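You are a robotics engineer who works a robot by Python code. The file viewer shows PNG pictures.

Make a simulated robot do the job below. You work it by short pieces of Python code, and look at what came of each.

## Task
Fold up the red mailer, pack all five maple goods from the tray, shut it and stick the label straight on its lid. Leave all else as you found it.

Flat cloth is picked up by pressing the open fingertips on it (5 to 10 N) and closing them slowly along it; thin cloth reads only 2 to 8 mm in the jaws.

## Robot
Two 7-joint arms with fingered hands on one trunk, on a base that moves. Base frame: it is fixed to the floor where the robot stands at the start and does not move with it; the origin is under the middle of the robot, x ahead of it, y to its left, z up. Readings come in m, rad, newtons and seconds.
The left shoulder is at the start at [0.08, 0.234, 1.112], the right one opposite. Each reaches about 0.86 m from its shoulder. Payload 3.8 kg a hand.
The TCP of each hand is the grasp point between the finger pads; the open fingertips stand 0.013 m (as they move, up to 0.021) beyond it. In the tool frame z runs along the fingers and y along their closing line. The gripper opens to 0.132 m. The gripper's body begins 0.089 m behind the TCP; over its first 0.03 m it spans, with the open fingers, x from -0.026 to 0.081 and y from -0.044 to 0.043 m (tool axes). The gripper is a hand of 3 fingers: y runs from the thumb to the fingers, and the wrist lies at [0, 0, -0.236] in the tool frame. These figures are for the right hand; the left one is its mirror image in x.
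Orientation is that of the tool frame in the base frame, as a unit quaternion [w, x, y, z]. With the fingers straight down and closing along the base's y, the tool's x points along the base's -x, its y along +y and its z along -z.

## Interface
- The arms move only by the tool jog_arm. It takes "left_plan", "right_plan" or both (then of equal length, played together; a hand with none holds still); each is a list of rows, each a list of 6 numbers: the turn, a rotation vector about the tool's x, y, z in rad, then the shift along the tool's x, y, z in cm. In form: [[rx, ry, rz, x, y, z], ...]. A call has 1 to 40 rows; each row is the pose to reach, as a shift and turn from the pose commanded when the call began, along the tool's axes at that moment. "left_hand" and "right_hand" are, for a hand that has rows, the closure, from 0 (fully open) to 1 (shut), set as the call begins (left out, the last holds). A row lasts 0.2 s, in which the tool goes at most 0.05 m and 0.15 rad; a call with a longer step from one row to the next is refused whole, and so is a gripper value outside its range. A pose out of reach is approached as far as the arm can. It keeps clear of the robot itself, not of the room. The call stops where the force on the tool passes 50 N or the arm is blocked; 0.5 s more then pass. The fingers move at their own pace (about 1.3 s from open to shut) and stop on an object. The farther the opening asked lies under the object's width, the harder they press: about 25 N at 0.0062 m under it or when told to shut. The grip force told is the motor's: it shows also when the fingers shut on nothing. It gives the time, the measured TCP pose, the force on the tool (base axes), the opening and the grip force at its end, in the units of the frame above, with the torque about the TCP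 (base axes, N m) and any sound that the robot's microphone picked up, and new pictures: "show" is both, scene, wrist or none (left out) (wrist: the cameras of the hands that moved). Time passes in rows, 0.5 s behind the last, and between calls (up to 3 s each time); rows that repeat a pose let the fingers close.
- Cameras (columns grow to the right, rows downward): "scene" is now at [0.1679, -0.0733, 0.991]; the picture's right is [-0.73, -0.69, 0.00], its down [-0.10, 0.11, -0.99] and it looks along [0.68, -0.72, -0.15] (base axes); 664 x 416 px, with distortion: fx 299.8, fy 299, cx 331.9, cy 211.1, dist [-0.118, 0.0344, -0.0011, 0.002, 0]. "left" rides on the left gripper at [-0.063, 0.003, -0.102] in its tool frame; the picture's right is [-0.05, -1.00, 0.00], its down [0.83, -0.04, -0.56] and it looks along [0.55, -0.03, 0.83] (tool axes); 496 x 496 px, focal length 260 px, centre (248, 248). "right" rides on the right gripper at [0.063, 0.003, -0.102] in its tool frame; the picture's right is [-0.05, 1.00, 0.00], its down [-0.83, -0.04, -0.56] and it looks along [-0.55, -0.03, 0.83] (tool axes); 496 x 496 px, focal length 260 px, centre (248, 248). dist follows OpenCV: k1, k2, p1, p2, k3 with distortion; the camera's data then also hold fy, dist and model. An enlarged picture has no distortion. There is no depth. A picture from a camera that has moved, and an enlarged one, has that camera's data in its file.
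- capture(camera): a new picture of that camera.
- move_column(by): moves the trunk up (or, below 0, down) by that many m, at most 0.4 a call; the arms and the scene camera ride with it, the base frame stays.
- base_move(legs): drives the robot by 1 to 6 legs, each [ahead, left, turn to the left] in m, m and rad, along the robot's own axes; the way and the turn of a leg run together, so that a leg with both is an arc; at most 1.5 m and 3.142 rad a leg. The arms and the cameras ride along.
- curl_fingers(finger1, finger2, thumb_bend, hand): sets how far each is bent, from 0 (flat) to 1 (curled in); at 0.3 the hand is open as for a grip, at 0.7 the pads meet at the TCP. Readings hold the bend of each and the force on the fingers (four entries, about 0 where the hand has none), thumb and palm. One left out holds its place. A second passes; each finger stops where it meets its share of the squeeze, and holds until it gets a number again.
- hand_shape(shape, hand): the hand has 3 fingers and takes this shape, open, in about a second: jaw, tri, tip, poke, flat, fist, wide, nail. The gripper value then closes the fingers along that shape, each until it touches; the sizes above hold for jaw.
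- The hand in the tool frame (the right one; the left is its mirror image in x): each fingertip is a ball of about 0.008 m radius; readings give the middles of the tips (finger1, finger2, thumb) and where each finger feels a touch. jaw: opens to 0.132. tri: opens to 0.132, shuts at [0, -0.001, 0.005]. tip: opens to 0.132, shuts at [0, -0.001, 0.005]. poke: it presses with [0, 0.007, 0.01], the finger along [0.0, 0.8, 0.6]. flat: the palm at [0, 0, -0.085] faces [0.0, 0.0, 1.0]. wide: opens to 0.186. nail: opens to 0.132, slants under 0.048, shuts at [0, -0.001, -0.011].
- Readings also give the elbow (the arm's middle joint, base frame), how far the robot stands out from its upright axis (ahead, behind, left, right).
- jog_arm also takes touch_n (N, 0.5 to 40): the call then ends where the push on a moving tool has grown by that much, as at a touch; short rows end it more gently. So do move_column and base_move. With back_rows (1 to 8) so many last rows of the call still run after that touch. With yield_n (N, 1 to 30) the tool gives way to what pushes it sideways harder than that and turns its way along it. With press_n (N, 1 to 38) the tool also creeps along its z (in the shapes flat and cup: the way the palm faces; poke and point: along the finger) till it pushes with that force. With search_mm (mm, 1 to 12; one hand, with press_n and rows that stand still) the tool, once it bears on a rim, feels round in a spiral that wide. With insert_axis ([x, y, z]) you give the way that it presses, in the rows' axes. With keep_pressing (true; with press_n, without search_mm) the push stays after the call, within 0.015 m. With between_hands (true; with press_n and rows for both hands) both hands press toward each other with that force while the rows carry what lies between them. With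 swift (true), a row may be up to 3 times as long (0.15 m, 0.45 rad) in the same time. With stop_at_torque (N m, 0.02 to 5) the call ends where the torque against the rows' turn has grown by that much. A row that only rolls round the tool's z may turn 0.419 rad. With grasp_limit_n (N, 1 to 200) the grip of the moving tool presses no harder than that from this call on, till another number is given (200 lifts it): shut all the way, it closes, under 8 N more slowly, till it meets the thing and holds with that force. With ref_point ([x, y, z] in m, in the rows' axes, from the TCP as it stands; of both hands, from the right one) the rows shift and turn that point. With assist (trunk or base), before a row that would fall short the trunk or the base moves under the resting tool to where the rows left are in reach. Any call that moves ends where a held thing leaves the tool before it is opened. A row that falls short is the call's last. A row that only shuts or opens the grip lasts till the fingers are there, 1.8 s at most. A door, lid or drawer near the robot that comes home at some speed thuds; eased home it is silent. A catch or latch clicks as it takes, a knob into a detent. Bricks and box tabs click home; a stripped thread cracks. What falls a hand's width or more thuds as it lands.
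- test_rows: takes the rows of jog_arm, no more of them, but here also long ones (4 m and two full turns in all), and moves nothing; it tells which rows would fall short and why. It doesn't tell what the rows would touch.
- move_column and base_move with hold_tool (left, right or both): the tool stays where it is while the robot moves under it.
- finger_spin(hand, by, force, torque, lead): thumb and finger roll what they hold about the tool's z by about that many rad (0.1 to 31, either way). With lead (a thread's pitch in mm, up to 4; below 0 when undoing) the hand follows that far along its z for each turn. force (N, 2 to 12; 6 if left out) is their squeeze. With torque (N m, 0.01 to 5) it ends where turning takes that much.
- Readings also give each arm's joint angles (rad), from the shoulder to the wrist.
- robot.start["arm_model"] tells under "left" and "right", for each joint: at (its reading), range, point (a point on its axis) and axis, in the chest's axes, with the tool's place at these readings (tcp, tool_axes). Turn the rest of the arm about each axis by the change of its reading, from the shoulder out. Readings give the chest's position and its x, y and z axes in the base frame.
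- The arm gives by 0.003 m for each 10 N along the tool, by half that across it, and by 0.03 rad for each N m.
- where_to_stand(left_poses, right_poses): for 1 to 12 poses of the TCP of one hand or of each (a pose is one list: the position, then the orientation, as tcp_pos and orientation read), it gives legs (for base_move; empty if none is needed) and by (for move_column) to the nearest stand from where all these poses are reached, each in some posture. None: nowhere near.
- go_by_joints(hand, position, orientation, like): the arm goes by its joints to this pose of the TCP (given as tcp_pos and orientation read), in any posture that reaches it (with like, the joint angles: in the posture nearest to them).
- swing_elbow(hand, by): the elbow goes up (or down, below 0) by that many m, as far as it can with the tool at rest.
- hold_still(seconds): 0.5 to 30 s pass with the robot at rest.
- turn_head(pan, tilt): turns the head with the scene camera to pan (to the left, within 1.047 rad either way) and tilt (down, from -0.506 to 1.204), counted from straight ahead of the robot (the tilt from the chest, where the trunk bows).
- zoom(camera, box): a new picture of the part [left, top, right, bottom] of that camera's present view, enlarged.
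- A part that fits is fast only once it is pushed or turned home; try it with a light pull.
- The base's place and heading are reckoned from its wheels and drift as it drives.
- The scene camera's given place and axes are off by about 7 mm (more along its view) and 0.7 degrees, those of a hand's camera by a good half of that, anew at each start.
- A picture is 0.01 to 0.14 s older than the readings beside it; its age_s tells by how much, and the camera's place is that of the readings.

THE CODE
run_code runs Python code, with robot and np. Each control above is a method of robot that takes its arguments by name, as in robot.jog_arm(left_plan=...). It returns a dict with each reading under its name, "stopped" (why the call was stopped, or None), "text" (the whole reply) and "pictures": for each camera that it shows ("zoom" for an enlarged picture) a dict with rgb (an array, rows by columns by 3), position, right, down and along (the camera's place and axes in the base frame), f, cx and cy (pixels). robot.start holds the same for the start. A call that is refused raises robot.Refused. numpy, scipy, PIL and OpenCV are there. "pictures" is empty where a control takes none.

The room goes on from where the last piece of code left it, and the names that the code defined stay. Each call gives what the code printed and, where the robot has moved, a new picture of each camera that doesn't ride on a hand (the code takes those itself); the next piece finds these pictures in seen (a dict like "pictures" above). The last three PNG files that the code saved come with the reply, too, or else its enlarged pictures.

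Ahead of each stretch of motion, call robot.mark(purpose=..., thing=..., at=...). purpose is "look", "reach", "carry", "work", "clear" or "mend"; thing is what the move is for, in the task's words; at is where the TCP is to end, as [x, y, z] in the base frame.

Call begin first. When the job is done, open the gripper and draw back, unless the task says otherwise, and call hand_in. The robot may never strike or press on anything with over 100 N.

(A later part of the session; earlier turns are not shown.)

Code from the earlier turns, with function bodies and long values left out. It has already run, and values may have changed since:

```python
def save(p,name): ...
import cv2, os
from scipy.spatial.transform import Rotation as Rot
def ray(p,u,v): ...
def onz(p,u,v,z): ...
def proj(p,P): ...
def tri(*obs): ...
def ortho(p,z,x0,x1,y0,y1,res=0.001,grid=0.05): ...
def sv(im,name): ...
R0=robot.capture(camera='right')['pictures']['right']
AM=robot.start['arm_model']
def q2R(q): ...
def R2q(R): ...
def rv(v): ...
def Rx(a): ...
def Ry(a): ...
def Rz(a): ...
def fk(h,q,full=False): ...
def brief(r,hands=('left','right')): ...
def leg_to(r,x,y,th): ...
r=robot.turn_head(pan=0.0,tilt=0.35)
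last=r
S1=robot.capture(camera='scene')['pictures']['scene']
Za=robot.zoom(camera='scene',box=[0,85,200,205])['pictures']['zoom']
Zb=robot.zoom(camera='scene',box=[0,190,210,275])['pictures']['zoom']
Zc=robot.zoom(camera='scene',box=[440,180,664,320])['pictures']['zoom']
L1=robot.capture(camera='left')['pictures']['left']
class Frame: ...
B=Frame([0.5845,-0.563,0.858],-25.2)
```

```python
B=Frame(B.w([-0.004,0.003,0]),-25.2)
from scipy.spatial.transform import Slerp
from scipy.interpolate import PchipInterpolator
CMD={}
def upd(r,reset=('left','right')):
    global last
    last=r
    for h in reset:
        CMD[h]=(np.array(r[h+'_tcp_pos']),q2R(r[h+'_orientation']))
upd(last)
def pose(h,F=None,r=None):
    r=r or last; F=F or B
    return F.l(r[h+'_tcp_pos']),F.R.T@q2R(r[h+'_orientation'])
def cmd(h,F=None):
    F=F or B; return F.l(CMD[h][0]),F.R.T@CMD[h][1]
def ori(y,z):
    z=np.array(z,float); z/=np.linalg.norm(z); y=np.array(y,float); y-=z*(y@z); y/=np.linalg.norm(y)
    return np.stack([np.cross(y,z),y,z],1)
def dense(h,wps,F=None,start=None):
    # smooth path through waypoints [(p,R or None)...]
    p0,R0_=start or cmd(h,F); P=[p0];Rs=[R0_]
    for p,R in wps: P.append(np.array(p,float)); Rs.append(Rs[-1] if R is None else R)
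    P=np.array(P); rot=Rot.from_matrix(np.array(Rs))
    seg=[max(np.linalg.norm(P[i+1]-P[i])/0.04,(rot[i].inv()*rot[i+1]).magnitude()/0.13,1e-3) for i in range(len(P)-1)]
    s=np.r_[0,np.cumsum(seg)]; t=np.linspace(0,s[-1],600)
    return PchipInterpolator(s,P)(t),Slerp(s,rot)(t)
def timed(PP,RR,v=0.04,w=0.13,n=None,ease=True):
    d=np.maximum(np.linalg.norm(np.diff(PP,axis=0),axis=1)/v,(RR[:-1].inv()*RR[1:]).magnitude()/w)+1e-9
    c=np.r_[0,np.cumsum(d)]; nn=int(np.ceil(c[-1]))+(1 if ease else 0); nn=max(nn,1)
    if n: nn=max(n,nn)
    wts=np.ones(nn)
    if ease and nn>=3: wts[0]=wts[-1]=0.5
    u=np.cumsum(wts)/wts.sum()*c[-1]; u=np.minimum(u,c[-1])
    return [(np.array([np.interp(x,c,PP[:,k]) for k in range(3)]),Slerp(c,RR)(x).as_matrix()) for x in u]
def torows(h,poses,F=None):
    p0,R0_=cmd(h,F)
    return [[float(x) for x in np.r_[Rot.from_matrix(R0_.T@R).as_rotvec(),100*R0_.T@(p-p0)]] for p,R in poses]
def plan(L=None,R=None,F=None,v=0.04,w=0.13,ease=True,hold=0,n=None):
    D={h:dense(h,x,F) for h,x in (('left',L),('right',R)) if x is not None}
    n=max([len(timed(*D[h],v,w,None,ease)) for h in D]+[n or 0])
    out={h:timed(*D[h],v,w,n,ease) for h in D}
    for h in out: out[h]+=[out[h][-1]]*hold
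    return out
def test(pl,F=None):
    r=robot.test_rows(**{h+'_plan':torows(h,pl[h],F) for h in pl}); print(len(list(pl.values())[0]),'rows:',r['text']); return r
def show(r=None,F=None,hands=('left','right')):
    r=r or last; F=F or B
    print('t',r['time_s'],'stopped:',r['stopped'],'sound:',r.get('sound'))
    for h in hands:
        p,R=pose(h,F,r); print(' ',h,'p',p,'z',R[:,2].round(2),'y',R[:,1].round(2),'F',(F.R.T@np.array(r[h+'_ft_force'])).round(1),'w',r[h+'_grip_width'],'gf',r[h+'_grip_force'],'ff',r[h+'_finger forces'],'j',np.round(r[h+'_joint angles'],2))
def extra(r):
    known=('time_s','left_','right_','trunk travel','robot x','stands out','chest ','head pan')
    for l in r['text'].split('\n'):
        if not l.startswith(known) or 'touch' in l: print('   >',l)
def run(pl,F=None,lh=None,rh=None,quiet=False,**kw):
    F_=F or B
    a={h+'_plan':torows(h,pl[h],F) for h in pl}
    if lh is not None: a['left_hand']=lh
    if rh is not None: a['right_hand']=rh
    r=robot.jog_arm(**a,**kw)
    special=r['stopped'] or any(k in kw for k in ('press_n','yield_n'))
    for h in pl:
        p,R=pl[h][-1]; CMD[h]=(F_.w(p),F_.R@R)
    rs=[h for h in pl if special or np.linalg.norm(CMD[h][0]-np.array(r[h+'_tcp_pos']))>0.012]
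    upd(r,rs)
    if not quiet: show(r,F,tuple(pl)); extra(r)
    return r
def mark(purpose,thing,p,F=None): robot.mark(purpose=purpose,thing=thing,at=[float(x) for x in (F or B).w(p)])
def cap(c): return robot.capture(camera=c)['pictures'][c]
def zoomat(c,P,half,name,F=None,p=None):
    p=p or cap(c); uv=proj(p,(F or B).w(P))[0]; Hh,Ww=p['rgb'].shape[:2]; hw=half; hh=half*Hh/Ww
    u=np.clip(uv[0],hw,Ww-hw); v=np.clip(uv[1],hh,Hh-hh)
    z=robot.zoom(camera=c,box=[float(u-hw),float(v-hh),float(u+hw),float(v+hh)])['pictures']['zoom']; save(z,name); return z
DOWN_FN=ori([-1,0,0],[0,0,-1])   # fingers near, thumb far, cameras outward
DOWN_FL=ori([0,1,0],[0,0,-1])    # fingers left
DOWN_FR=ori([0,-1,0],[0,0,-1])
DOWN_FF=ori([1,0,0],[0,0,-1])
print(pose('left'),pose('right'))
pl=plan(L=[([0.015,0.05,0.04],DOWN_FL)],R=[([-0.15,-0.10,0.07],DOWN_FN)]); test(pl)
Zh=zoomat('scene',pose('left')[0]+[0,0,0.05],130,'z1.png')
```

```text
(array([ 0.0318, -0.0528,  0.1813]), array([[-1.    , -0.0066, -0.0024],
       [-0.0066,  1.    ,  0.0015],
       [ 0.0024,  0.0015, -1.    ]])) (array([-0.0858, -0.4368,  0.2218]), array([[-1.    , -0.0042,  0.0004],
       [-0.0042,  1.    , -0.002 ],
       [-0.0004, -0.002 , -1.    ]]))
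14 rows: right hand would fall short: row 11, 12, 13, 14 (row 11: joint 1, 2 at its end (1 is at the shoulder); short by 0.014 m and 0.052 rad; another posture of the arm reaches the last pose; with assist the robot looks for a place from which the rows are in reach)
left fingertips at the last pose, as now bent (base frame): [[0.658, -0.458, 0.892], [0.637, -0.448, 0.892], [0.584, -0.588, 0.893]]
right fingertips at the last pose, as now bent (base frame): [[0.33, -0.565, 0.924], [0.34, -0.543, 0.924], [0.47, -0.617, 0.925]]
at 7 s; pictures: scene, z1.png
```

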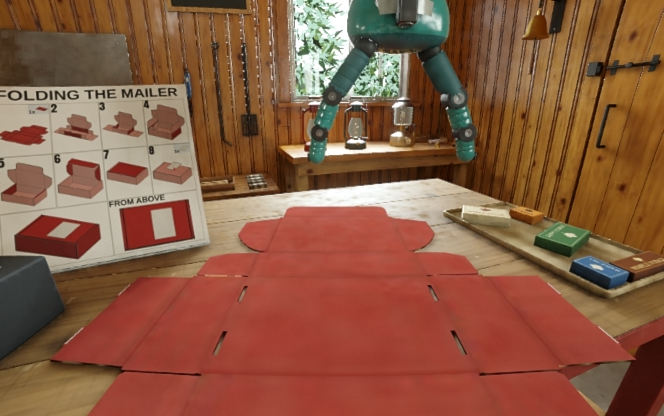

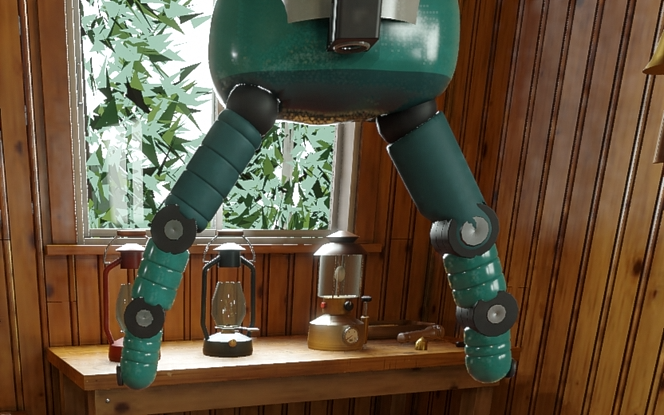

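```python
from scipy.optimize import least_squares
def chest(r=None):
    r=r or last; M=np.array(r['chest axes']).T; U,_,V=np.linalg.svd(M); return np.array(r['chest position']),U@V
def ik(h,p,R,q0,F=None,ch=None,wreg=0.003):
    F=F or B; Cp,CR=ch or chest(); pt=CR.T@(F.w(p)-Cp); Rt=CR.T@F.R@R
    rg=np.array(AM[h]['range']); q0=np.clip(q0,rg[:,0]+1e-3,rg[:,1]-1e-3); mid=rg.mean(1); half=(rg[:,1]-rg[:,0])/2
    def f(q):
        P,Rr=fk(h,q); return np.r_[(P-pt),0.2*Rot.from_matrix(Rt.T@Rr).as_rotvec(),wreg*(q-q0)*0.3,0.002*((q-mid)/half)**5]
    s=least_squares(f,q0,bounds=(rg[:,0],rg[:,1])); q=s.x
    P,Rr,pts,_=fk(h,q,True); e=f(q)
    return q,round(float(np.linalg.norm(e[:3])),4),round(float(np.linalg.norm(e[3:6])/0.2),3),F.l(CR@pts[3]+Cp)
qL=np.array(last['left_joint angles'])
for q0 in (qL,[0.8,0.8,-0.8,1.8,-1,1.4,0.5],[0.5,1.2,-0.3,1.9,-1,1.4,0.5]):
    print(ik('right',[-0.15,-0.10,0.07],DOWN_FN,np.array(q0)))
print(ik('left',[0.015,0.05,0.04],DOWN_FL,qL))
# finger joints in the tool frame
def onplane(p,u,v,P0,n):
    o,d=ray(p,u,v); return o+d*((P0-o)@n)/(d@n)
pL,RL=np.array(last['left_tcp_pos']),q2R(last['left_orientation'])
for nm,(u,v),xo in (('f_base',(254,108),0.012),('f_j2',(174,230),0.021),('f_j3',(144,320),0.021),('f_tip',(139,374),0.012),('t_base',(408,122),0),('t_j2',(476,232),0.01),('t_j3',(495,315),0.01),('t_tip',(488,366),0),('palmL',(211,50),0),('palmR',(460,50),0)):
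    print(nm,RL.T@(onplane(Zh,u,v,pL+RL[:,0]*xo,RL[:,0])-pL))
```

```text
(array([ 1.6069,  0.9525, -1.4523,  2.236 , -1.598 ,  1.3676,  1.6248]), 0.0, 0.0, array([-0.1637, -0.3924,  0.3672]))
(array([ 1.4391,  0.9209, -1.2608,  2.2336, -1.6498,  1.5247,  1.6162]), 0.0, 0.0, array([-0.1659, -0.3982,  0.3224]))
(array([ 1.3735,  0.9   , -1.1855,  2.2321, -1.672 ,  1.5895,  1.6102]), 0.0, 0.0, array([-0.1676, -0.3985,  0.3038]))
(array([ 1.6244,  0.6117, -1.4816,  1.4462, -1.5264,  1.3564, -0.4203]), 0.0, 0.0, array([-0.1308,  0.3036,  0.3384]))
f_base [ 0.012   0.0296 -0.0875]
f_j2 [ 0.021   0.0584 -0.0462]
f_j3 [ 0.021   0.0699 -0.0139]
f_tip [0.012  0.0726 0.0084]
t_base [ 0.     -0.0302 -0.085 ]
t_j2 [ 0.01   -0.0578 -0.0459]
t_j3 [ 0.01   -0.0701 -0.015 ]
t_tip [-0.     -0.075   0.0069]
palmL [ 0.      0.0449 -0.1083]
palmR [ 0.     -0.0466 -0.1085]
at 7 s; pictures: none, as the robot has not moved
```

```python
mark('reach','red mailer',[0.015,0.05,0.016])
r=run(plan(L=[([0.015,0.05,0.032],DOWN_FL)]),lh=0.85)
print(r['left_fingertips'])
r=run(plan(L=[([0.015,0.05,0.005],DOWN_FL)],v=0.005,ease=False),touch_n=4)
print(r['left_fingertips'])
q1=ik('right',[-0.15,-0.11,0.09],DOWN_FN,np.array([1.4,0.9,-1.25,2.2,-1.65,1.5,1.6]))[0]
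q0=np.array(last['right_joint angles']); Cp,CR=chest()
for t in np.linspace(0,1,9):
    P,R,pts,_=fk('right',q0+(q1-q0)*t,True); print(B.l(Cp+CR@P),(B.R.T@CR@R)[:,2].round(2),B.l(Cp+CR@pts[3]))
```

```text
t 8.5 stopped: None sound: None
  left p [0.0126 0.0463 0.0302] z [-0.  0. -1.] y [0. 1. 0.] F [ 0.2 -1.  -0.3] w 0.0482 gf 0.1 ff [0.0, 0.1, 0.0, 0.0, 0.0, 0.0] j [ 1.55  0.59 -1.4   1.44 -1.61  1.41 -0.42]
   > left joints allow a turn about the tool's z of: [2.443, -3.316]
[[-0.0114, 0.0276, 0.0056], [0.0115, 0.0275, 0.0047], [0.0004, -0.04, 0.005]]
t 10.1 stopped: stopped in row 5 (left hand): the force on the tool changed by as much as was asked; the commanded pose now lies on the row's line, as far along as the tool got sound: None
  left p [0.0138 0.0496 0.0196] z [-0.  0. -1.] y [0. 1. 0.] F [ 0.8 -0.2  1.9] w 0.0195 gf 0.0 ff [0.6, 0.5, 0.0, 0.1, 1.4, 0.0] j [ 1.54  0.58 -1.4   1.43 -1.62  1.4  -0.42]
   > left_touch: [[-0.0125, 0.016, 0.0143], [0.0106, 0.0156, 0.0138], [-0.0007, -0.0203, 0.0138]]
   > left joints allow a turn about the tool's z of: [2.443, -3.491]
   > stopped in row 5 (left hand): the force on the tool changed by as much as was asked; the commanded pose now lies on the row's line, as far along as the tool got
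[[-0.0115, 0.0176, 0.0045], [0.0116, 0.0184, 0.0048], [-0.0005, -0.0178, 0.0046]]
[-0.0866 -0.4384  0.2221] [-0. -0. -1.] [-0.3745 -0.4646  0.5346]
[-0.1128 -0.4635  0.2049] [ 0.02  0.06 -1.  ] [-0.41   -0.5016  0.5038]
[-0.1264 -0.4554  0.1707] [ 0.03  0.15 -0.99] [-0.4237 -0.5307  0.4586]
[-0.1268 -0.4168  0.1336] [ 0.    0.24 -0.97] [-0.413  -0.5483  0.4089]
[-0.1205 -0.3551  0.105 ] [-0.04  0.3  -0.95] [-0.3796 -0.5513  0.3648]
[-0.1166 -0.2817  0.0896] [-0.09  0.3  -0.95] [-0.3293 -0.5379  0.3349]
[-0.121  -0.2093  0.0853] [-0.12  0.25 -0.96] [-0.2712 -0.508   0.325 ]
[-0.1341 -0.1495  0.0869] [-0.09  0.14 -0.99] [-0.2153 -0.4628  0.3371]
[-0.15 -0.11  0.09] [-0. -0. -1.] [-0.1716 -0.4052  0.3691]
at 10 s; pictures: scene
```

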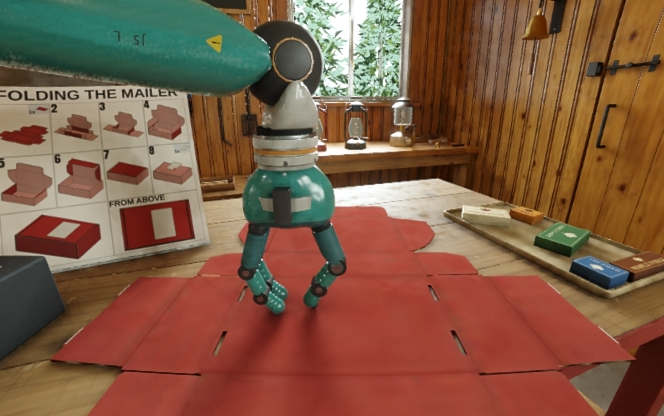

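```python
B=Frame([B.o[0],B.o[1],0.861],-25.2)
def still(h,n=3,F=None): return {h:[cmd(h,F)]*n}
def shape(s,h):
    r=robot.hand_shape(shape=s,hand=h); upd(r,()); return r
def goj(h,p,R,like,F=None):
    F=F or B
    r=robot.go_by_joints(hand=h,position=[float(x) for x in F.w(p)],orientation=R2q(F.R@R),like=[float(x) for x in like]); upd(r,(h,)); show(r,F,(h,)); extra(r); return r
mark('work','red mailer',[0.014,0.05,0.014])
r=run(still('left',4),press_n=10,keep_pressing=True)
mark('reach','red mailer front wall',[-0.15,-0.11,0.075])
r=goj('right',[-0.15,-0.11,0.075],DOWN_FN,[1.4,0.9,-1.25,2.2,-1.65,1.5,1.6])
r=shape('nail','right'); print(r['right_fingertips'],r['right_grip_width'])
r=run(plan(R=[([-0.155,-0.10,0.04],DOWN_FN)],hold=1),rh=0.73); print(r['right_fingertips'])
r=robot.turn_head(pan=-0.1,tilt=0.68); upd(r,()); show()
Zh=zoomat('scene',pose('right')[0]+[0,0,0.02],110,'z1.png'); save(cap('right'),'c_right.png'); save(cap('left'),'c_left.png')
```

```text
t 11.0 stopped: None sound: None
  left p [0.0138 0.0496 0.0165] z [ 0.  0. -1.] y [0. 1. 0.] F [-1.9  2.  11.8] w 0.0195 gf 0.0 ff [2.6, 2.8, 0.0, 0.0, 6.5, 0.1] j [ 1.53  0.58 -1.4   1.43 -1.62  1.4  -0.42]
   > left_touch: [[-0.0108, 0.0175, 0.0147], [0.0129, 0.0169, 0.0132], [0.0001, -0.0202, 0.0142]]
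   > left joints allow a turn about the tool's z of: [2.443, -3.491]
t 14.9 stopped: None sound: None
  right p [-0.1507 -0.1101  0.0745] z [-0.  0. -1.] y [-1. -0.  0.] F [ 0.7  0.4 -0.1] w 0.1319 gf 0.1 ff [0.0, 0.1, 0.1, 0.1, 0.1, 0.1] j [ 1.4   0.95 -1.2   2.25 -1.64  1.57  1.59]
   > left_touch: [[-0.0108, 0.0156, 0.0143], [0.0117, 0.0149, 0.0135], [-0.0001, -0.02, 0.0139]]
[[0.0115, 0.074, 0.0056], [-0.0122, 0.0738, 0.0049], [0.0011, -0.075, 0.0049]] 0.1319
t 16.9 stopped: None sound: None
  right p [-0.1549 -0.1002  0.0416] z [ 0. -0. -1.] y [-1.  0. -0.] F [-0.4 -0.6  0.2] w 0.0803 gf 0.2 ff [0.1, 0.0, 0.1, 0.0, 0.0, 0.1] j [ 1.37  0.9  -1.27  2.24 -1.74  1.53  1.63]
   > left_touch: [[-0.0109, 0.0161, 0.015], [0.0119, 0.0169, 0.0149], [0.001, -0.0211, 0.0153]]
   > right joints allow a turn about the tool's z of: [1.396, -4.538]
[[0.0119, 0.0412, 0.0013], [-0.0123, 0.041, 0.0019], [-0.0005, -0.0522, 0.0041]]
t 18.4 stopped: None sound: None
  left p [0.0142 0.0486 0.0151] z [ 0.  0. -1.] y [-0.  1.  0.] F [1.8 2.2 9.6] w 0.0227 gf 0.1 ff [5.1, 1.6, 0.0, 0.0, 3.4, 0.1] j [ 1.54  0.58 -1.41  1.43 -1.62  1.4  -0.42]
  right p [-0.1549 -0.1002  0.0419] z [ 0. -0. -1.] y [-1.  0. -0.] F [-0.4  0.7 -0.3] w 0.0361 gf 2.7 ff [0.0, 0.1, 0.1, 0.0, 0.0, 0.1] j [ 1.37  0.9  -1.27  2.24 -1.74  1.53  1.63]
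at 18 s; pictures: scene, z1.png, c_right.png, c_left.png
```

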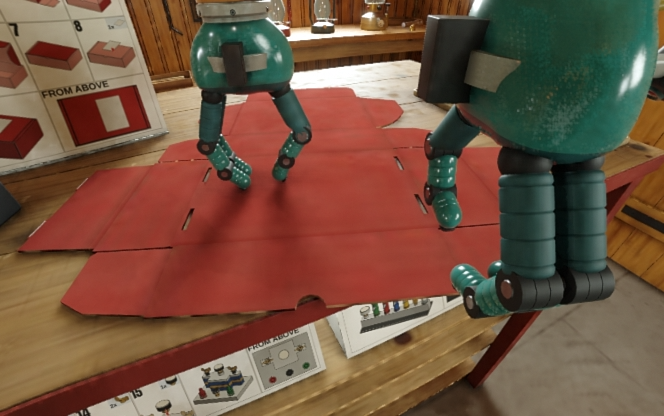

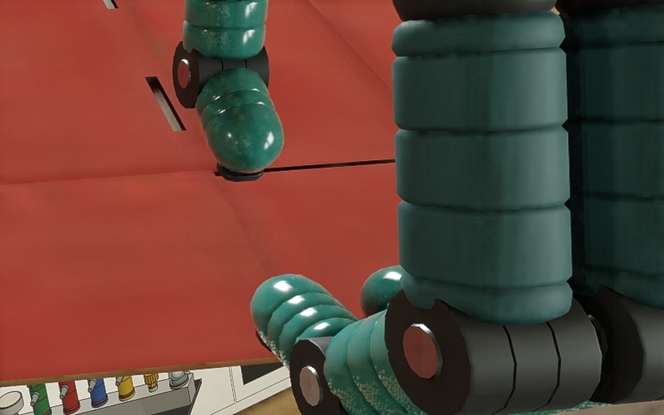

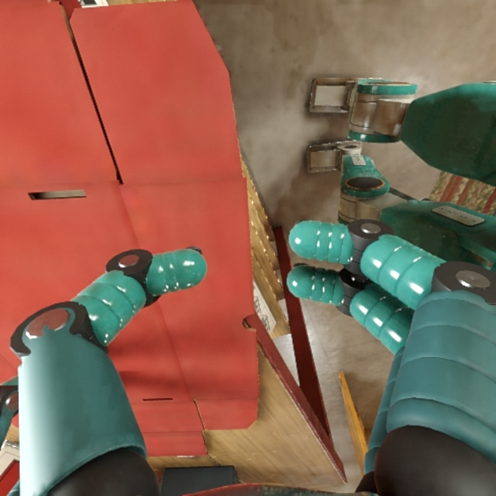

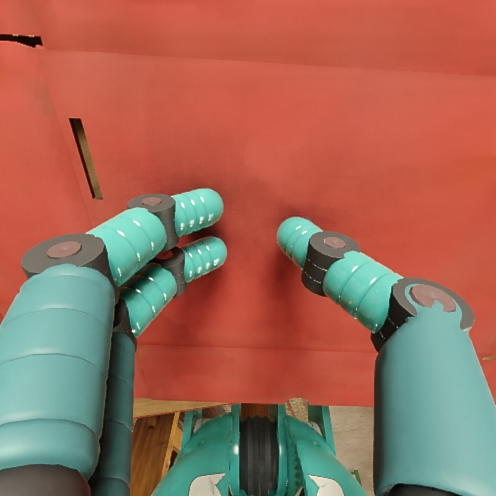

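```python
print(last['right_fingertips'],last['right_bend'],last['left_fingertips'])
Zr=robot.zoom(camera='right',box=[100,180,400,380])['pictures']['zoom']; save(Zr,'z1.png'); print(Zr['rgb'].shape)
Rc=cap('right'); S2=cap('scene')
sv(ortho(B.cam(Rc),0.003,-0.2,-0.0,-0.22,0.1,0.0004,grid=0.02),'o1.png')
sv(ortho(B.cam(S2),0.003,-0.2,0.2,-0.3,0.3,0.0007),'o2.png')
```

```text
[[0.0121, 0.0238, -0.0106], [-0.0112, 0.0241, -0.0109], [-0.0006, -0.0282, -0.0118]] [0.65, 0.65, 0.46] [[-0.0121, 0.0191, 0.0051], [0.012, 0.0182, 0.0051], [-0.0007, -0.021, 0.0049]]
(496, 496, 3)
at 18 s; pictures: z1.png, o1.png, o2.png
```

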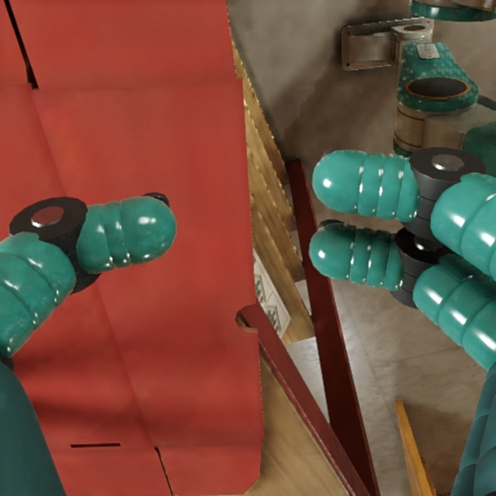

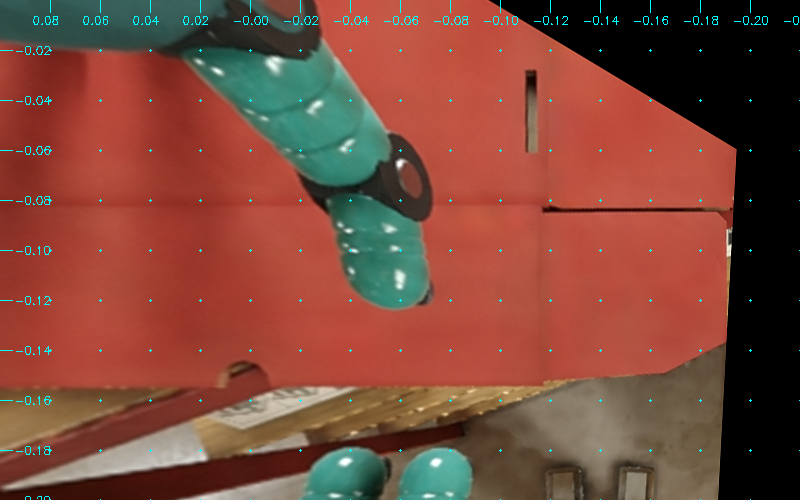

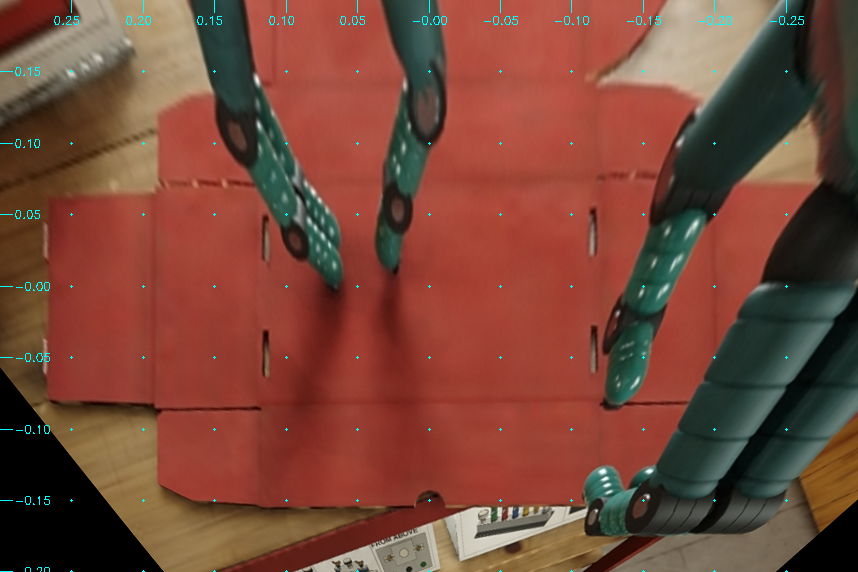

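```python
def curl(h,**k):
    r=robot.curl_fingers(hand=h,**k); upd(r,()); print(h,r[h+'_fingertips'],r[h+'_bend'],r[h+'_finger forces'],r[h+'_shape']); return r
r=curl('right',thumb_bend=0.0)
save(cap('right'),'c_right.png')
```

```text
right [[0.0121, 0.0238, -0.0106], [-0.0112, 0.0241, -0.0109], [0.0004, -0.0961, -0.0093]] [0.65, 0.65, 0.3] [0.0, 0.1, 0.0, 0.0, 0.0, 0.1] fingers
at 20 s; pictures: scene, c_right.png
```

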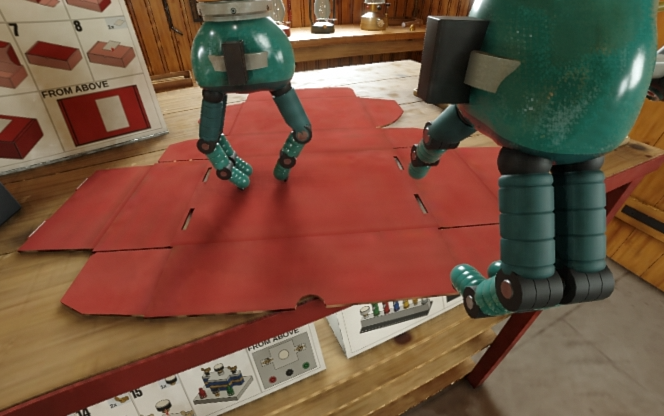

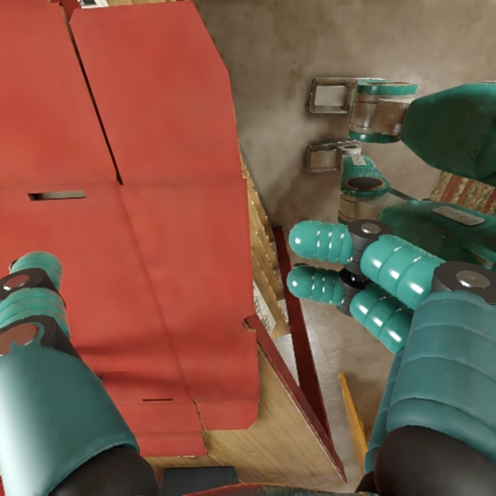

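```python
def tips(h,F=None):
    r=robot.test_rows(**{h+'_plan':[[0,0,0,0,0,0]]})
    l=[x for x in r['text'].split('\n') if 'fingertips' in x and x.startswith(h)][0]
    T=np.array(eval(l.split(':',1)[1])); p,R=CMD[h]
    return (F or B).l(T),(T-p)@R
print(tips('right'))
r=robot.capture(camera='right'); print(r['text'])
```

```text
(array([[-0.1784, -0.1121,  0.051 ],
       [-0.1787, -0.0879,  0.051 ],
       [-0.0582, -0.0997,  0.05  ]]), array([[ 0.0121,  0.0234, -0.011 ],
       [-0.0121,  0.0237, -0.011 ],
       [-0.0003, -0.0968, -0.01  ]]))
taken
at 20 s; pictures: scene
```

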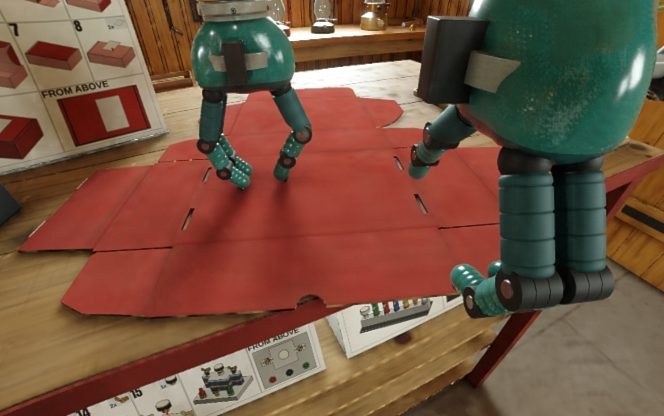

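```python
HK=np.array([0,0.0238,-0.011])   # middle between the hooked finger tips, tool frame
def at(c,R,off): return (np.array(c,float)-R@off,R)
def arc(hinge,out,phi,r,gap=0.0095):
    # point beside a flap that lies along 'out' at phi=0 and rises about hinge
    a=np.radians(phi); out=np.array(out,float); up=np.array([0,0,1.])
    d=np.cos(a)*out+np.sin(a)*up; n=np.sin(a)*out-np.cos(a)*up
    return np.array(hinge,float)+r*d+gap*n
Rt=Ry(-14)@DOWN_FN; print(Rt[:,2])
hg=[-0.082,-0.098,0.0015]
w=[at([-0.172,-0.098,0.012],Rt,HK),at([-0.167,-0.098,-0.011],Rt,HK),at([-0.146,-0.098,-0.012],Rt,HK)]
w+=[at(arc(hg,[-1,0,0],f,0.06),Rt if f<40 else Ry(-14+14*min(1,(f-30)/60))@DOWN_FN,HK) for f in (15,30,45,60,75,90)]
pl=plan(R=w,v=0.016); rr=test(pl)
for p,R in pl['right']: print((p+R@HK).round(3),(p+R@[0,-0.097,-0.01]).round(3))
```

```text
[ 0.2419  0.     -0.9703]
13 rows: every row is in reach
right fingertips at the last pose, as now bent (base frame): [[0.453, -0.619, 0.923], [0.463, -0.598, 0.923], [0.567, -0.66, 0.921]]
[-0.178 -0.099  0.046] [-0.058 -0.099  0.053]
[-0.175 -0.098  0.03 ] [-0.056 -0.098  0.048]
[-0.172 -0.098  0.014] [-0.055 -0.098  0.041]
[-0.17  -0.098 -0.001] [-0.053 -0.098  0.027]
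[-0.163 -0.098 -0.011] [-0.045 -0.098  0.017]
[-0.148 -0.098 -0.012] [-0.03  -0.098  0.016]
[-0.143 -0.098  0.001] [-0.026 -0.098  0.029]
[-0.141 -0.098  0.015] [-0.023 -0.098  0.043]
[-0.136 -0.098  0.03 ] [-0.018 -0.098  0.055]
[-0.126 -0.098  0.043] [-0.007 -0.098  0.061]
[-0.114 -0.098  0.053] [ 0.007 -0.098  0.063]
[-0.099 -0.098  0.06 ] [ 0.022 -0.098  0.062]
[-0.092 -0.098  0.062] [ 0.029 -0.098  0.061]
at 20 s; pictures: scene
```

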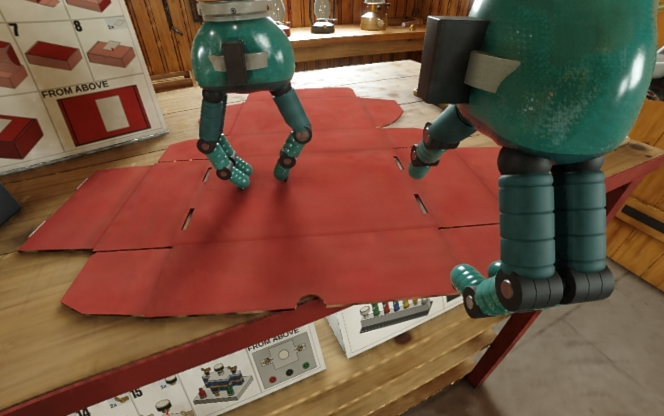

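```python
mark('work','red mailer front wall',pl['right'][-1][0])
r=run(pl); show(hands=('left',)); save(cap('left'),'c_left.png'); save(cap('right'),'c_right.png')
```

```text
t 23.5 stopped: None sound: None
  right p [-0.0671 -0.0983  0.053 ] z [ 0.01  0.   -1.  ] y [-1.    0.   -0.01] F [-2.6 -1.5 -3.1] w 0.106 gf 1.5 ff [0.8, 2.7, 0.0, 0.0, 0.0, 0.0] j [ 1.42  0.86 -1.25  1.92 -1.67  1.52  1.36]
   > left_touch: [-, [0.0158, 0.0151, 0.0135], [0.0041, -0.0208, 0.0135]]
   > right_touch: [[0.0105, 0.0188, -0.0127], [-0.0117, 0.0223, -0.012], -]
   > right joints allow a turn about the tool's z of: [1.571, -4.363]
t 23.5 stopped: None sound: None
  left p [0.0149 0.0464 0.0188] z [ 0.  0. -1.] y [0. 1. 0.] F [1.8 0.6 8.9] w 0.0176 gf 0.1 ff [0.0, 3.1, 0.1, 0.0, 4.5, 0.0] j [ 1.53  0.58 -1.41  1.42 -1.62  1.4  -0.42]
at 24 s; pictures: scene, c_left.png, c_right.png
```

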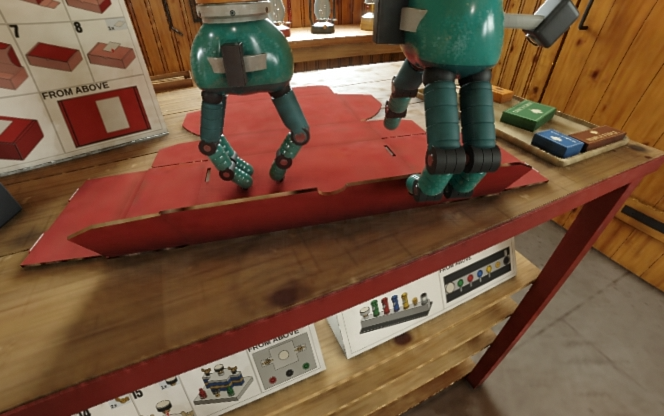

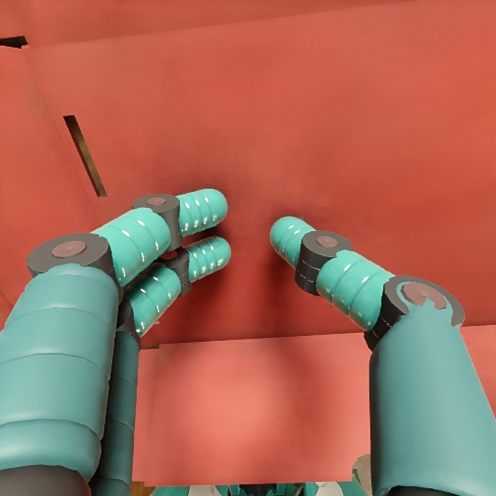

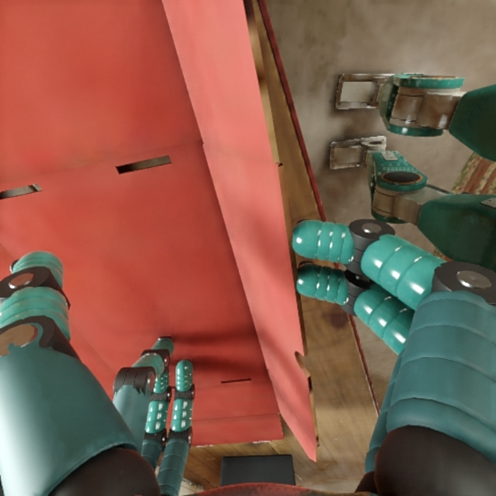

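```python
sv(ortho(B.cam(L1),0.003,-0.17,0.16,-0.30,0.15,0.0004,grid=None),'o1.png')
sv(ortho(B.cam(S1),0.003,0.05,0.39,-0.22,0.22,0.0004,grid=None),'o2.png')
sv(ortho(B.cam(R0),0.003,0.05,0.39,-0.0,0.3,0.0004,grid=None),'o3.png')
```

```text
at 24 s; pictures: o1.png, o2.png, o3.png
```

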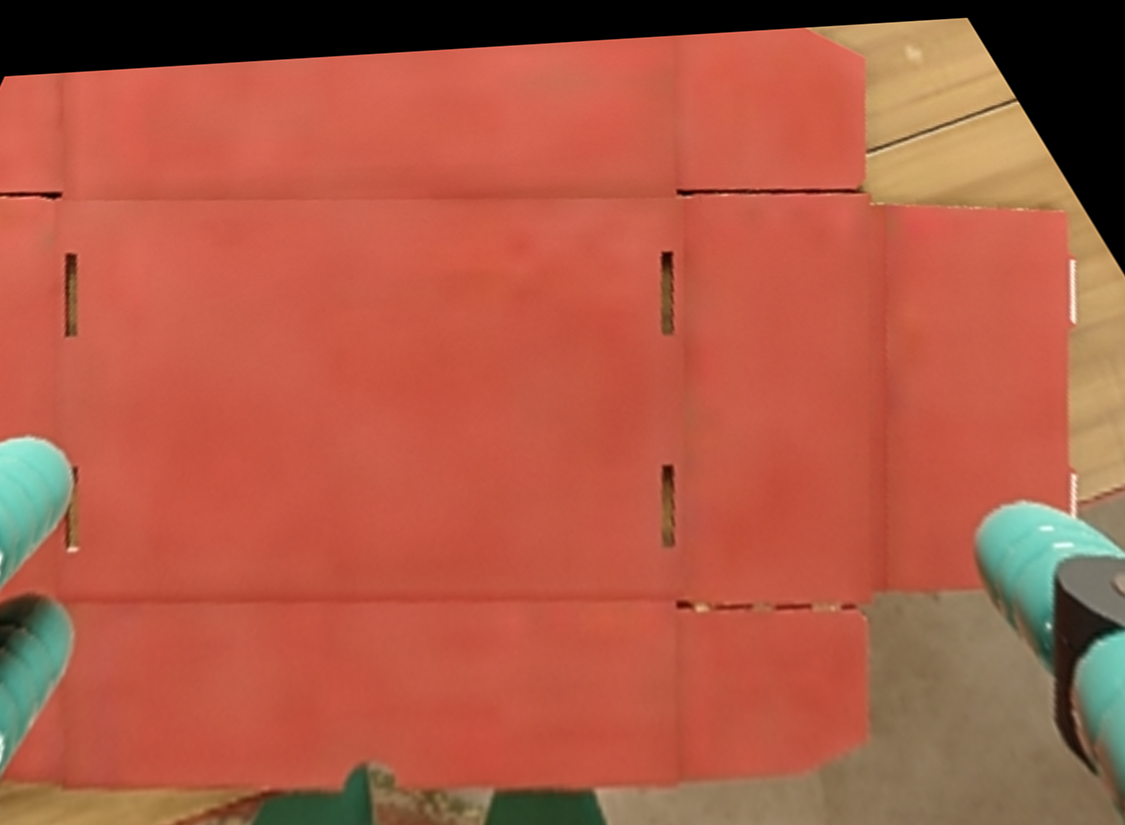

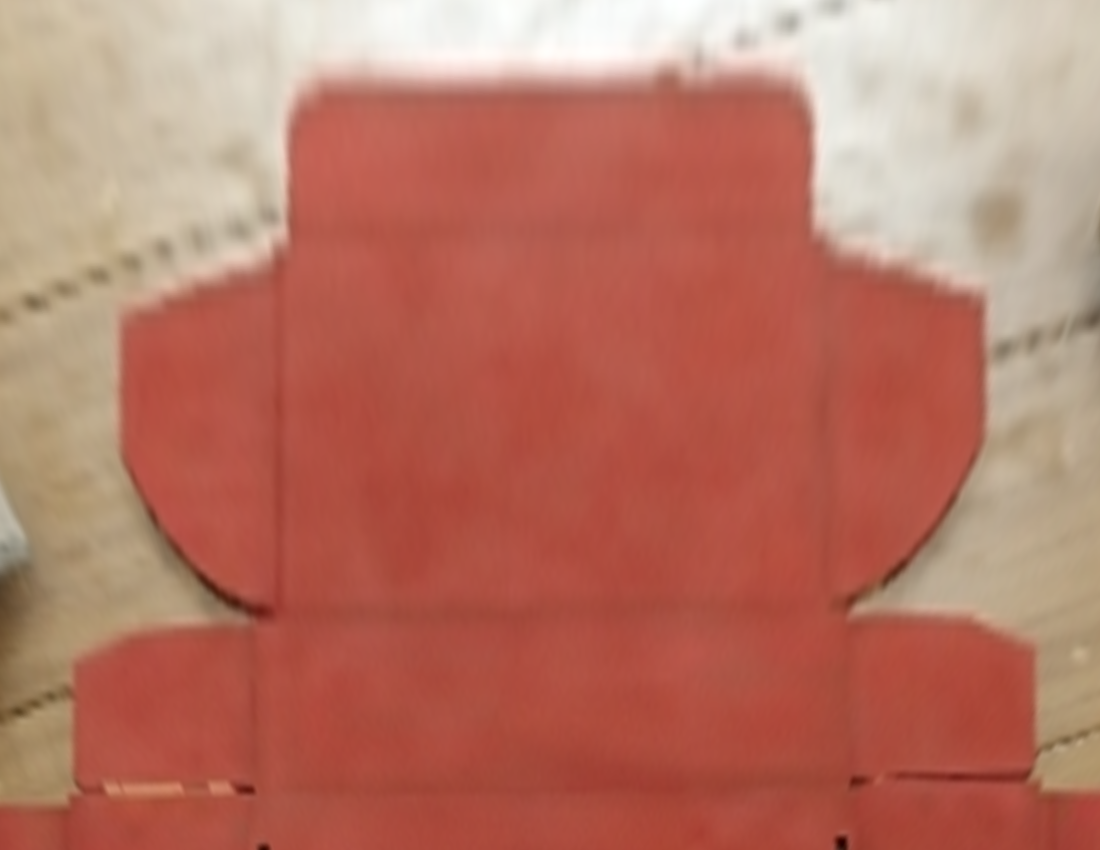

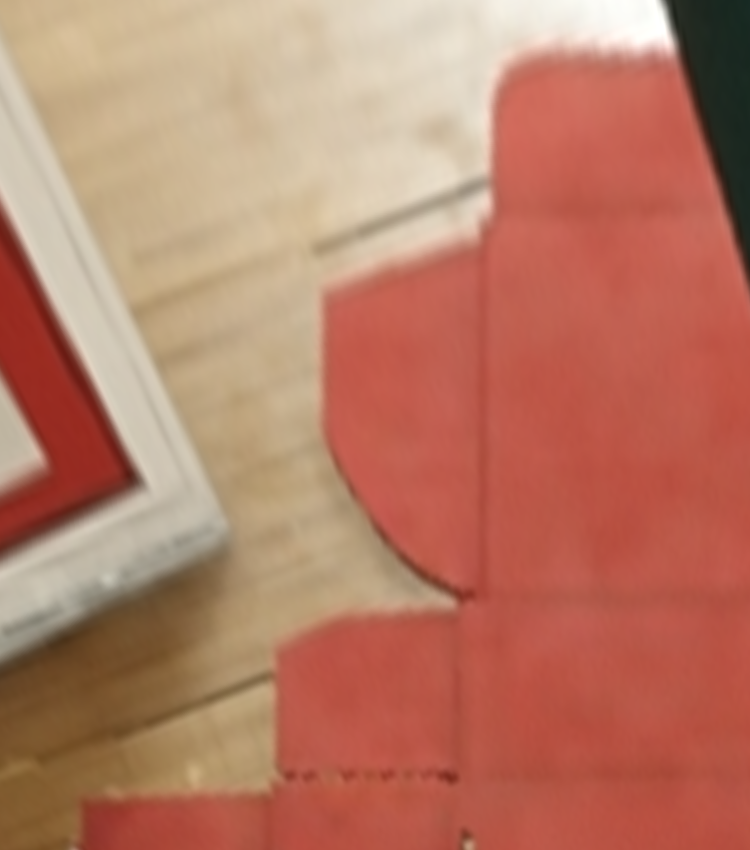

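```python
DM=dict(hd=0.079,hw=0.1238,ew=0.1206,H=0.0735,HB=0.0725,HO=0.072,ST=0.007,HI=0.0715,EL=0.074,LD=0.156,LW=0.1115,WG=0.064,TK=0.064,TW=0.106)
ANG=['front','back','eFL','eFR','eBL','eBR','oL','aL','bL','oR','aR','bR','lid','wL','wR','tuck']
def T_(R=np.eye(3),t=(0,0,0)):
    M=np.eye(4); M[:3,:3]=R; M[:3,3]=t; return M
def model(s):
    d=DM; g=lambda k:s.get(k,0.0); P={}
    Tb=T_(Rz(g('yaw'))@Ry(g('pitch'))@Rx(g('roll')),(g('x'),g('y'),g('z')+0.003))
    def add(n,T,pts): P[n]=np.array([(T@np.array([x,y,0,1.]))[:3] for x,y in pts])
    hd,hw,ew=d['hd'],d['hw'],d['ew']
    add('base',Tb,[(-hd,hw),(-hd,-hw),(hd,-hw),(hd,hw)])
    for n,sy in (('L',1),('R',-1)):
        for m,sx in (('F',-1),('B',1)): add('slot'+m+n,Tb,[(sx*0.0257,sy*0.1172),(sx*0.058,sy*0.1172)])
    for nm,m,sx,H in (('front','F',-1,d['H']),('back','B',1,d['HB'])):
        T=Tb@T_(Ry(-sx*g(nm)),(sx*hd,0,0)); add(nm,T,[(0,ew),(0,-ew),(sx*H,-ew),(sx*H,ew)])
        for n,sy in (('L',1),('R',-1)):
            Te=T@T_(Rx(sy*g('e'+m+n)),(0,sy*ew,0)); E=d['EL']
            add('e'+m+n,Te,[(sx*0.003,0),(sx*0.003,sy*E),(sx*0.055,sy*E),(sx*0.068,sy*0.052),(sx*0.071,0)])
        if nm=='back':
            Tl=T@T_(Ry(-g('lid')),(H,0,0)); L,w=d['LD'],d['LW']; add('lid',Tl,[(0,w),(0,-w),(L,-w),(L,w)])
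            for n,sy in (('L',1),('R',-1)):
                Tw=Tl@T_(Rx(sy*g('w'+n)),(0,sy*w,0)); G=d['WG']
                add('w'+n,Tw,[(0,0),(0.002,sy*0.012),(0.015,sy*0.032),(0.04,sy*0.053),(0.066,sy*G),(0.122,sy*G),(0.144,0)])
            Tt=Tl@T_(Ry(-g('tuck')),(L,0,0)); K,t=d['TK'],d['TW']
            add('tuck',Tt,[(0,t),(0,-t),(K-0.015,-t),(K,-t+0.015),(K,t-0.015),(K-0.015,t)])
    for n,sy in (('L',1),('R',-1)):
        T=Tb@T_(Rx(sy*g('o'+n)),(0,sy*hw,0)); add('o'+n,T,[(-0.080,0),(0.080,0),(0.080,sy*d['HO']),(-0.080,sy*d['HO'])])
        T=T@T_(Rx(sy*g('a'+n)),(0,sy*d['HO'],0)); add('a'+n,T,[(-0.076,0),(0.076,0),(0.076,sy*d['ST']),(-0.076,sy*d['ST'])])
        T=T@T_(Rx(sy*g('b'+n)),(0,sy*d['ST'],0)); add('b'+n,T,[(-0.076,0),(0.076,0),(0.074,sy*d['HI']),(-0.074,sy*d['HI'])])
    return P
def overlay(p,s,name,sc=1.6,F=None,only=None):
    F=F or B; im=cv2.resize(p['rgb'],None,fx=sc,fy=sc,interpolation=cv2.INTER_CUBIC)
    for n,Q in model(s).items():
        if only and n not in only: continue
        for i in range(len(Q)):
            pts=np.linspace(Q[i],Q[(i+1)%len(Q)],14); uv=(proj(p,F.w(pts))+0.5)*sc-0.5
            ok=(np.abs(uv)<3000).all(1)
            for k in range(13):
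                if ok[k] and ok[k+1]: cv2.line(im,tuple((uv[k]*8).astype(int).tolist()),tuple((uv[k+1]*8).astype(int).tolist()),(0,255,120),1,cv2.LINE_AA,3)
    sv(im,name)
def fit(s,free,obs,F=None,prior=None):
    F=F or B; sc={k:(0.001 if k in 'xyz' else 1.0) for k in free}
    def mk(x): t=dict(s); t.update({k:s.get(k,0)+x[i]*sc[k] for i,k in enumerate(free)}); return t
    def f(x):
        M=model(mk(x)); e=[]
        for p,n,i,u,v in obs:
            o,d=ray(p,u,v)
            if isinstance(i,tuple):
                A_,B_=F.w(M[n][i[0]]),F.w(M[n][i[1]]); nn=np.cross(d,B_-A_); e+=[1000*(A_-o)@nn/np.linalg.norm(nn),0,0]
            else:
                X=F.w(M[n][i])-o; e+=list(1000*(X-d*(X@d)))
        return np.r_[e,0.02*x]
    o=least_squares(f,np.zeros(len(free))); t=mk(o.x)
    print({k:round(float(t[k]),4 if k in 'xyz' else 1) for k in free},'res mm',np.linalg.norm(o.fun[:3*len(obs)].reshape(-1,3),axis=1).round(1)); return t
Sc,Lc,Rc=cap('scene'),cap('left'),cap('right')
obs=[(Rc,'slotFR',0,118,171),(Rc,'slotFR',1,171,160),(Rc,'slotBR',0,40,188),(Rc,'slotFL',0,222,382),(Rc,'slotFL',1,251,379),(Rc,'front',1,203,145),(Rc,'front',2,278,163),
(Lc,'slotBL',1,69,116),(Lc,'slotBL',0,102,196),(Lc,'eBL',0,27,42),(Sc,'slotBL',1,210,169),(Sc,'slotBL',0,206,182),(Sc,'slotBR',1,385,145),(Sc,'slotBR',0,394,157),(Sc,'eFL',2,68,237),(Sc,'bL',3,21,266)]
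s=fit({'front':80},['x','y','z','yaw','pitch','roll','front'],obs)
overlay(Sc,s,'o1.png'); overlay(Rc,s,'o2.png'); overlay(Lc,s,'o3.png')
```

```text
{'x': 0.017, 'y': -0.0005, 'z': -0.0008, 'yaw': 7.5, 'pitch': 0.7, 'roll': -1.2, 'front': 61.5} res mm [2.9 2.5 3.9 4.9 4.2 2.1 2.1 2.7 1.9 3.6 5.6 4.  2.2 3.1 5.3 2.6]
at 24 s; pictures: o1.png, o2.png, o3.png
```

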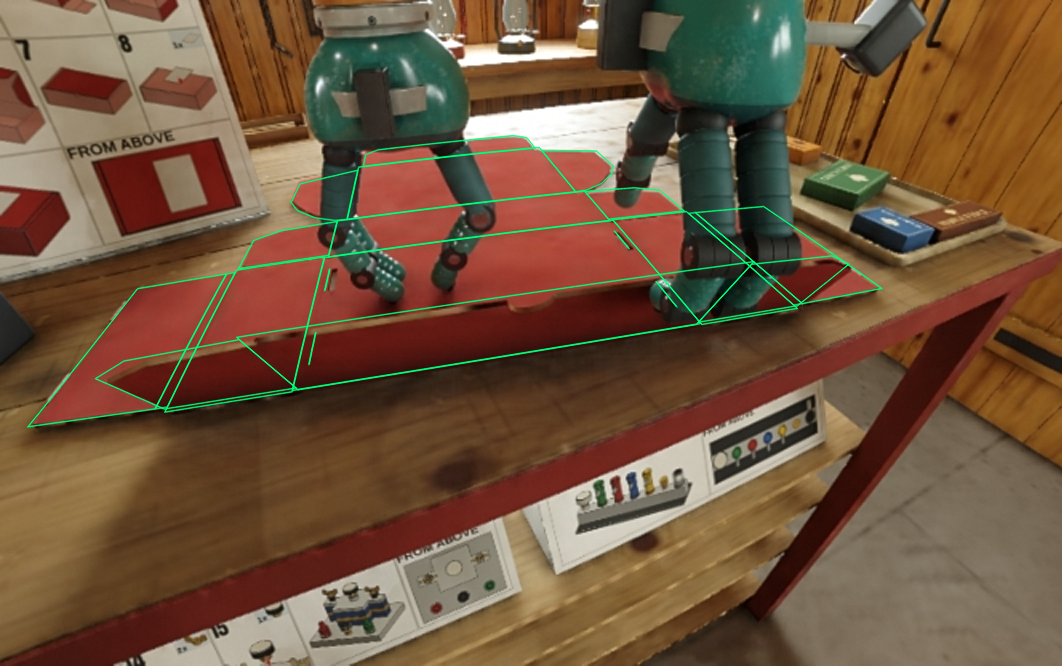

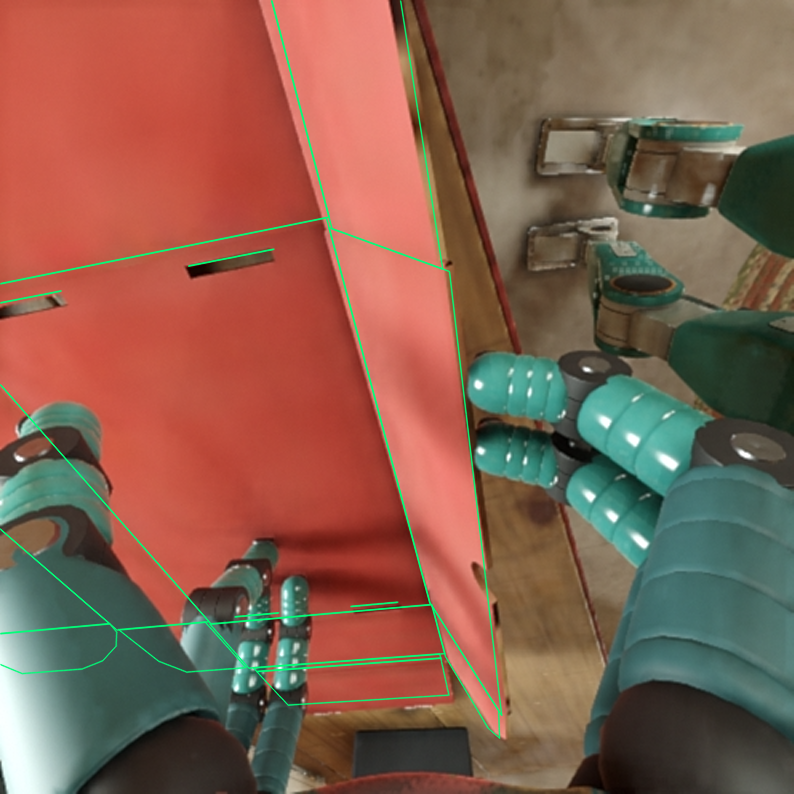

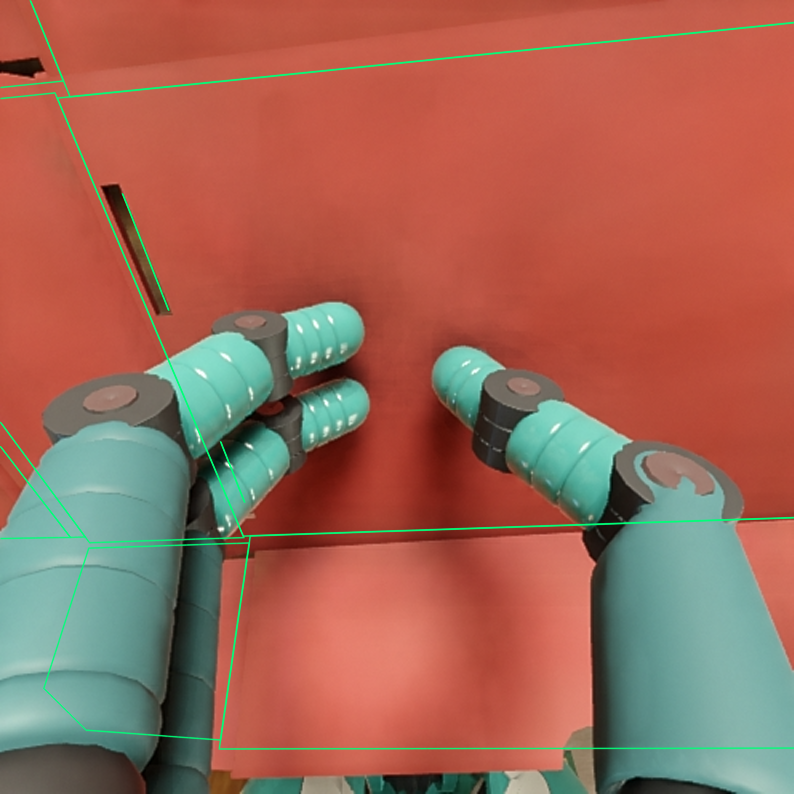

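```python
mark('work','red mailer',[0.015,0.046,0.012])
r=run(still('left',5),press_n=22,keep_pressing=True); show(hands=('right',)); print(r['left_fingertips'],r['right_fingertips'])
Sc,Lc,Rc=cap('scene'),cap('left'),cap('right')
overlay(Sc,s,'o1.png'); overlay(Rc,s,'o2.png'); overlay(Lc,s,'o3.png')
```

```text
t 24.6 stopped: None sound: None
  left p [0.0139 0.0484 0.0173] z [ 0.01 -0.   -1.  ] y [-0.  1. -0.] F [-1.4  1.8 23.5] w 0.0213 gf 0.2 ff [10.2, 3.6, 0.0, 0.0, 10.1, 0.0] j [ 1.53  0.58 -1.41  1.42 -1.62  1.39 -0.42]
   > left_touch: [[-0.0097, 0.0171, 0.0154], [0.0133, 0.0153, 0.0138], [0.0023, -0.0201, 0.0147]]
   > right_touch: [[0.01, 0.0162, -0.0114], [-0.0121, 0.0203, -0.0105], -]
   > left joints allow a turn about the tool's z of: [2.443, -3.491]
t 24.6 stopped: None sound: None
  right p [-0.0687 -0.098   0.0514] z [ 0.  0. -1.] y [-1.  0. -0.] F [-2.9 -0.7 -0.2] w 0.1077 gf 1.9 ff [0.6, 2.1, 0.1, 0.0, 0.0, 0.1] j [ 1.41  0.85 -1.25  1.92 -1.67  1.52  1.36]
[[-0.0125, 0.0182, 0.0056], [0.0118, 0.0165, 0.0049], [-0.0007, -0.0176, 0.0032]] [[0.0116, 0.0245, -0.0109], [-0.0116, 0.0268, -0.0101], [-0.0003, -0.098, -0.0106]]
at 25 s; pictures: scene, o1.png, o2.png, o3.png
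```

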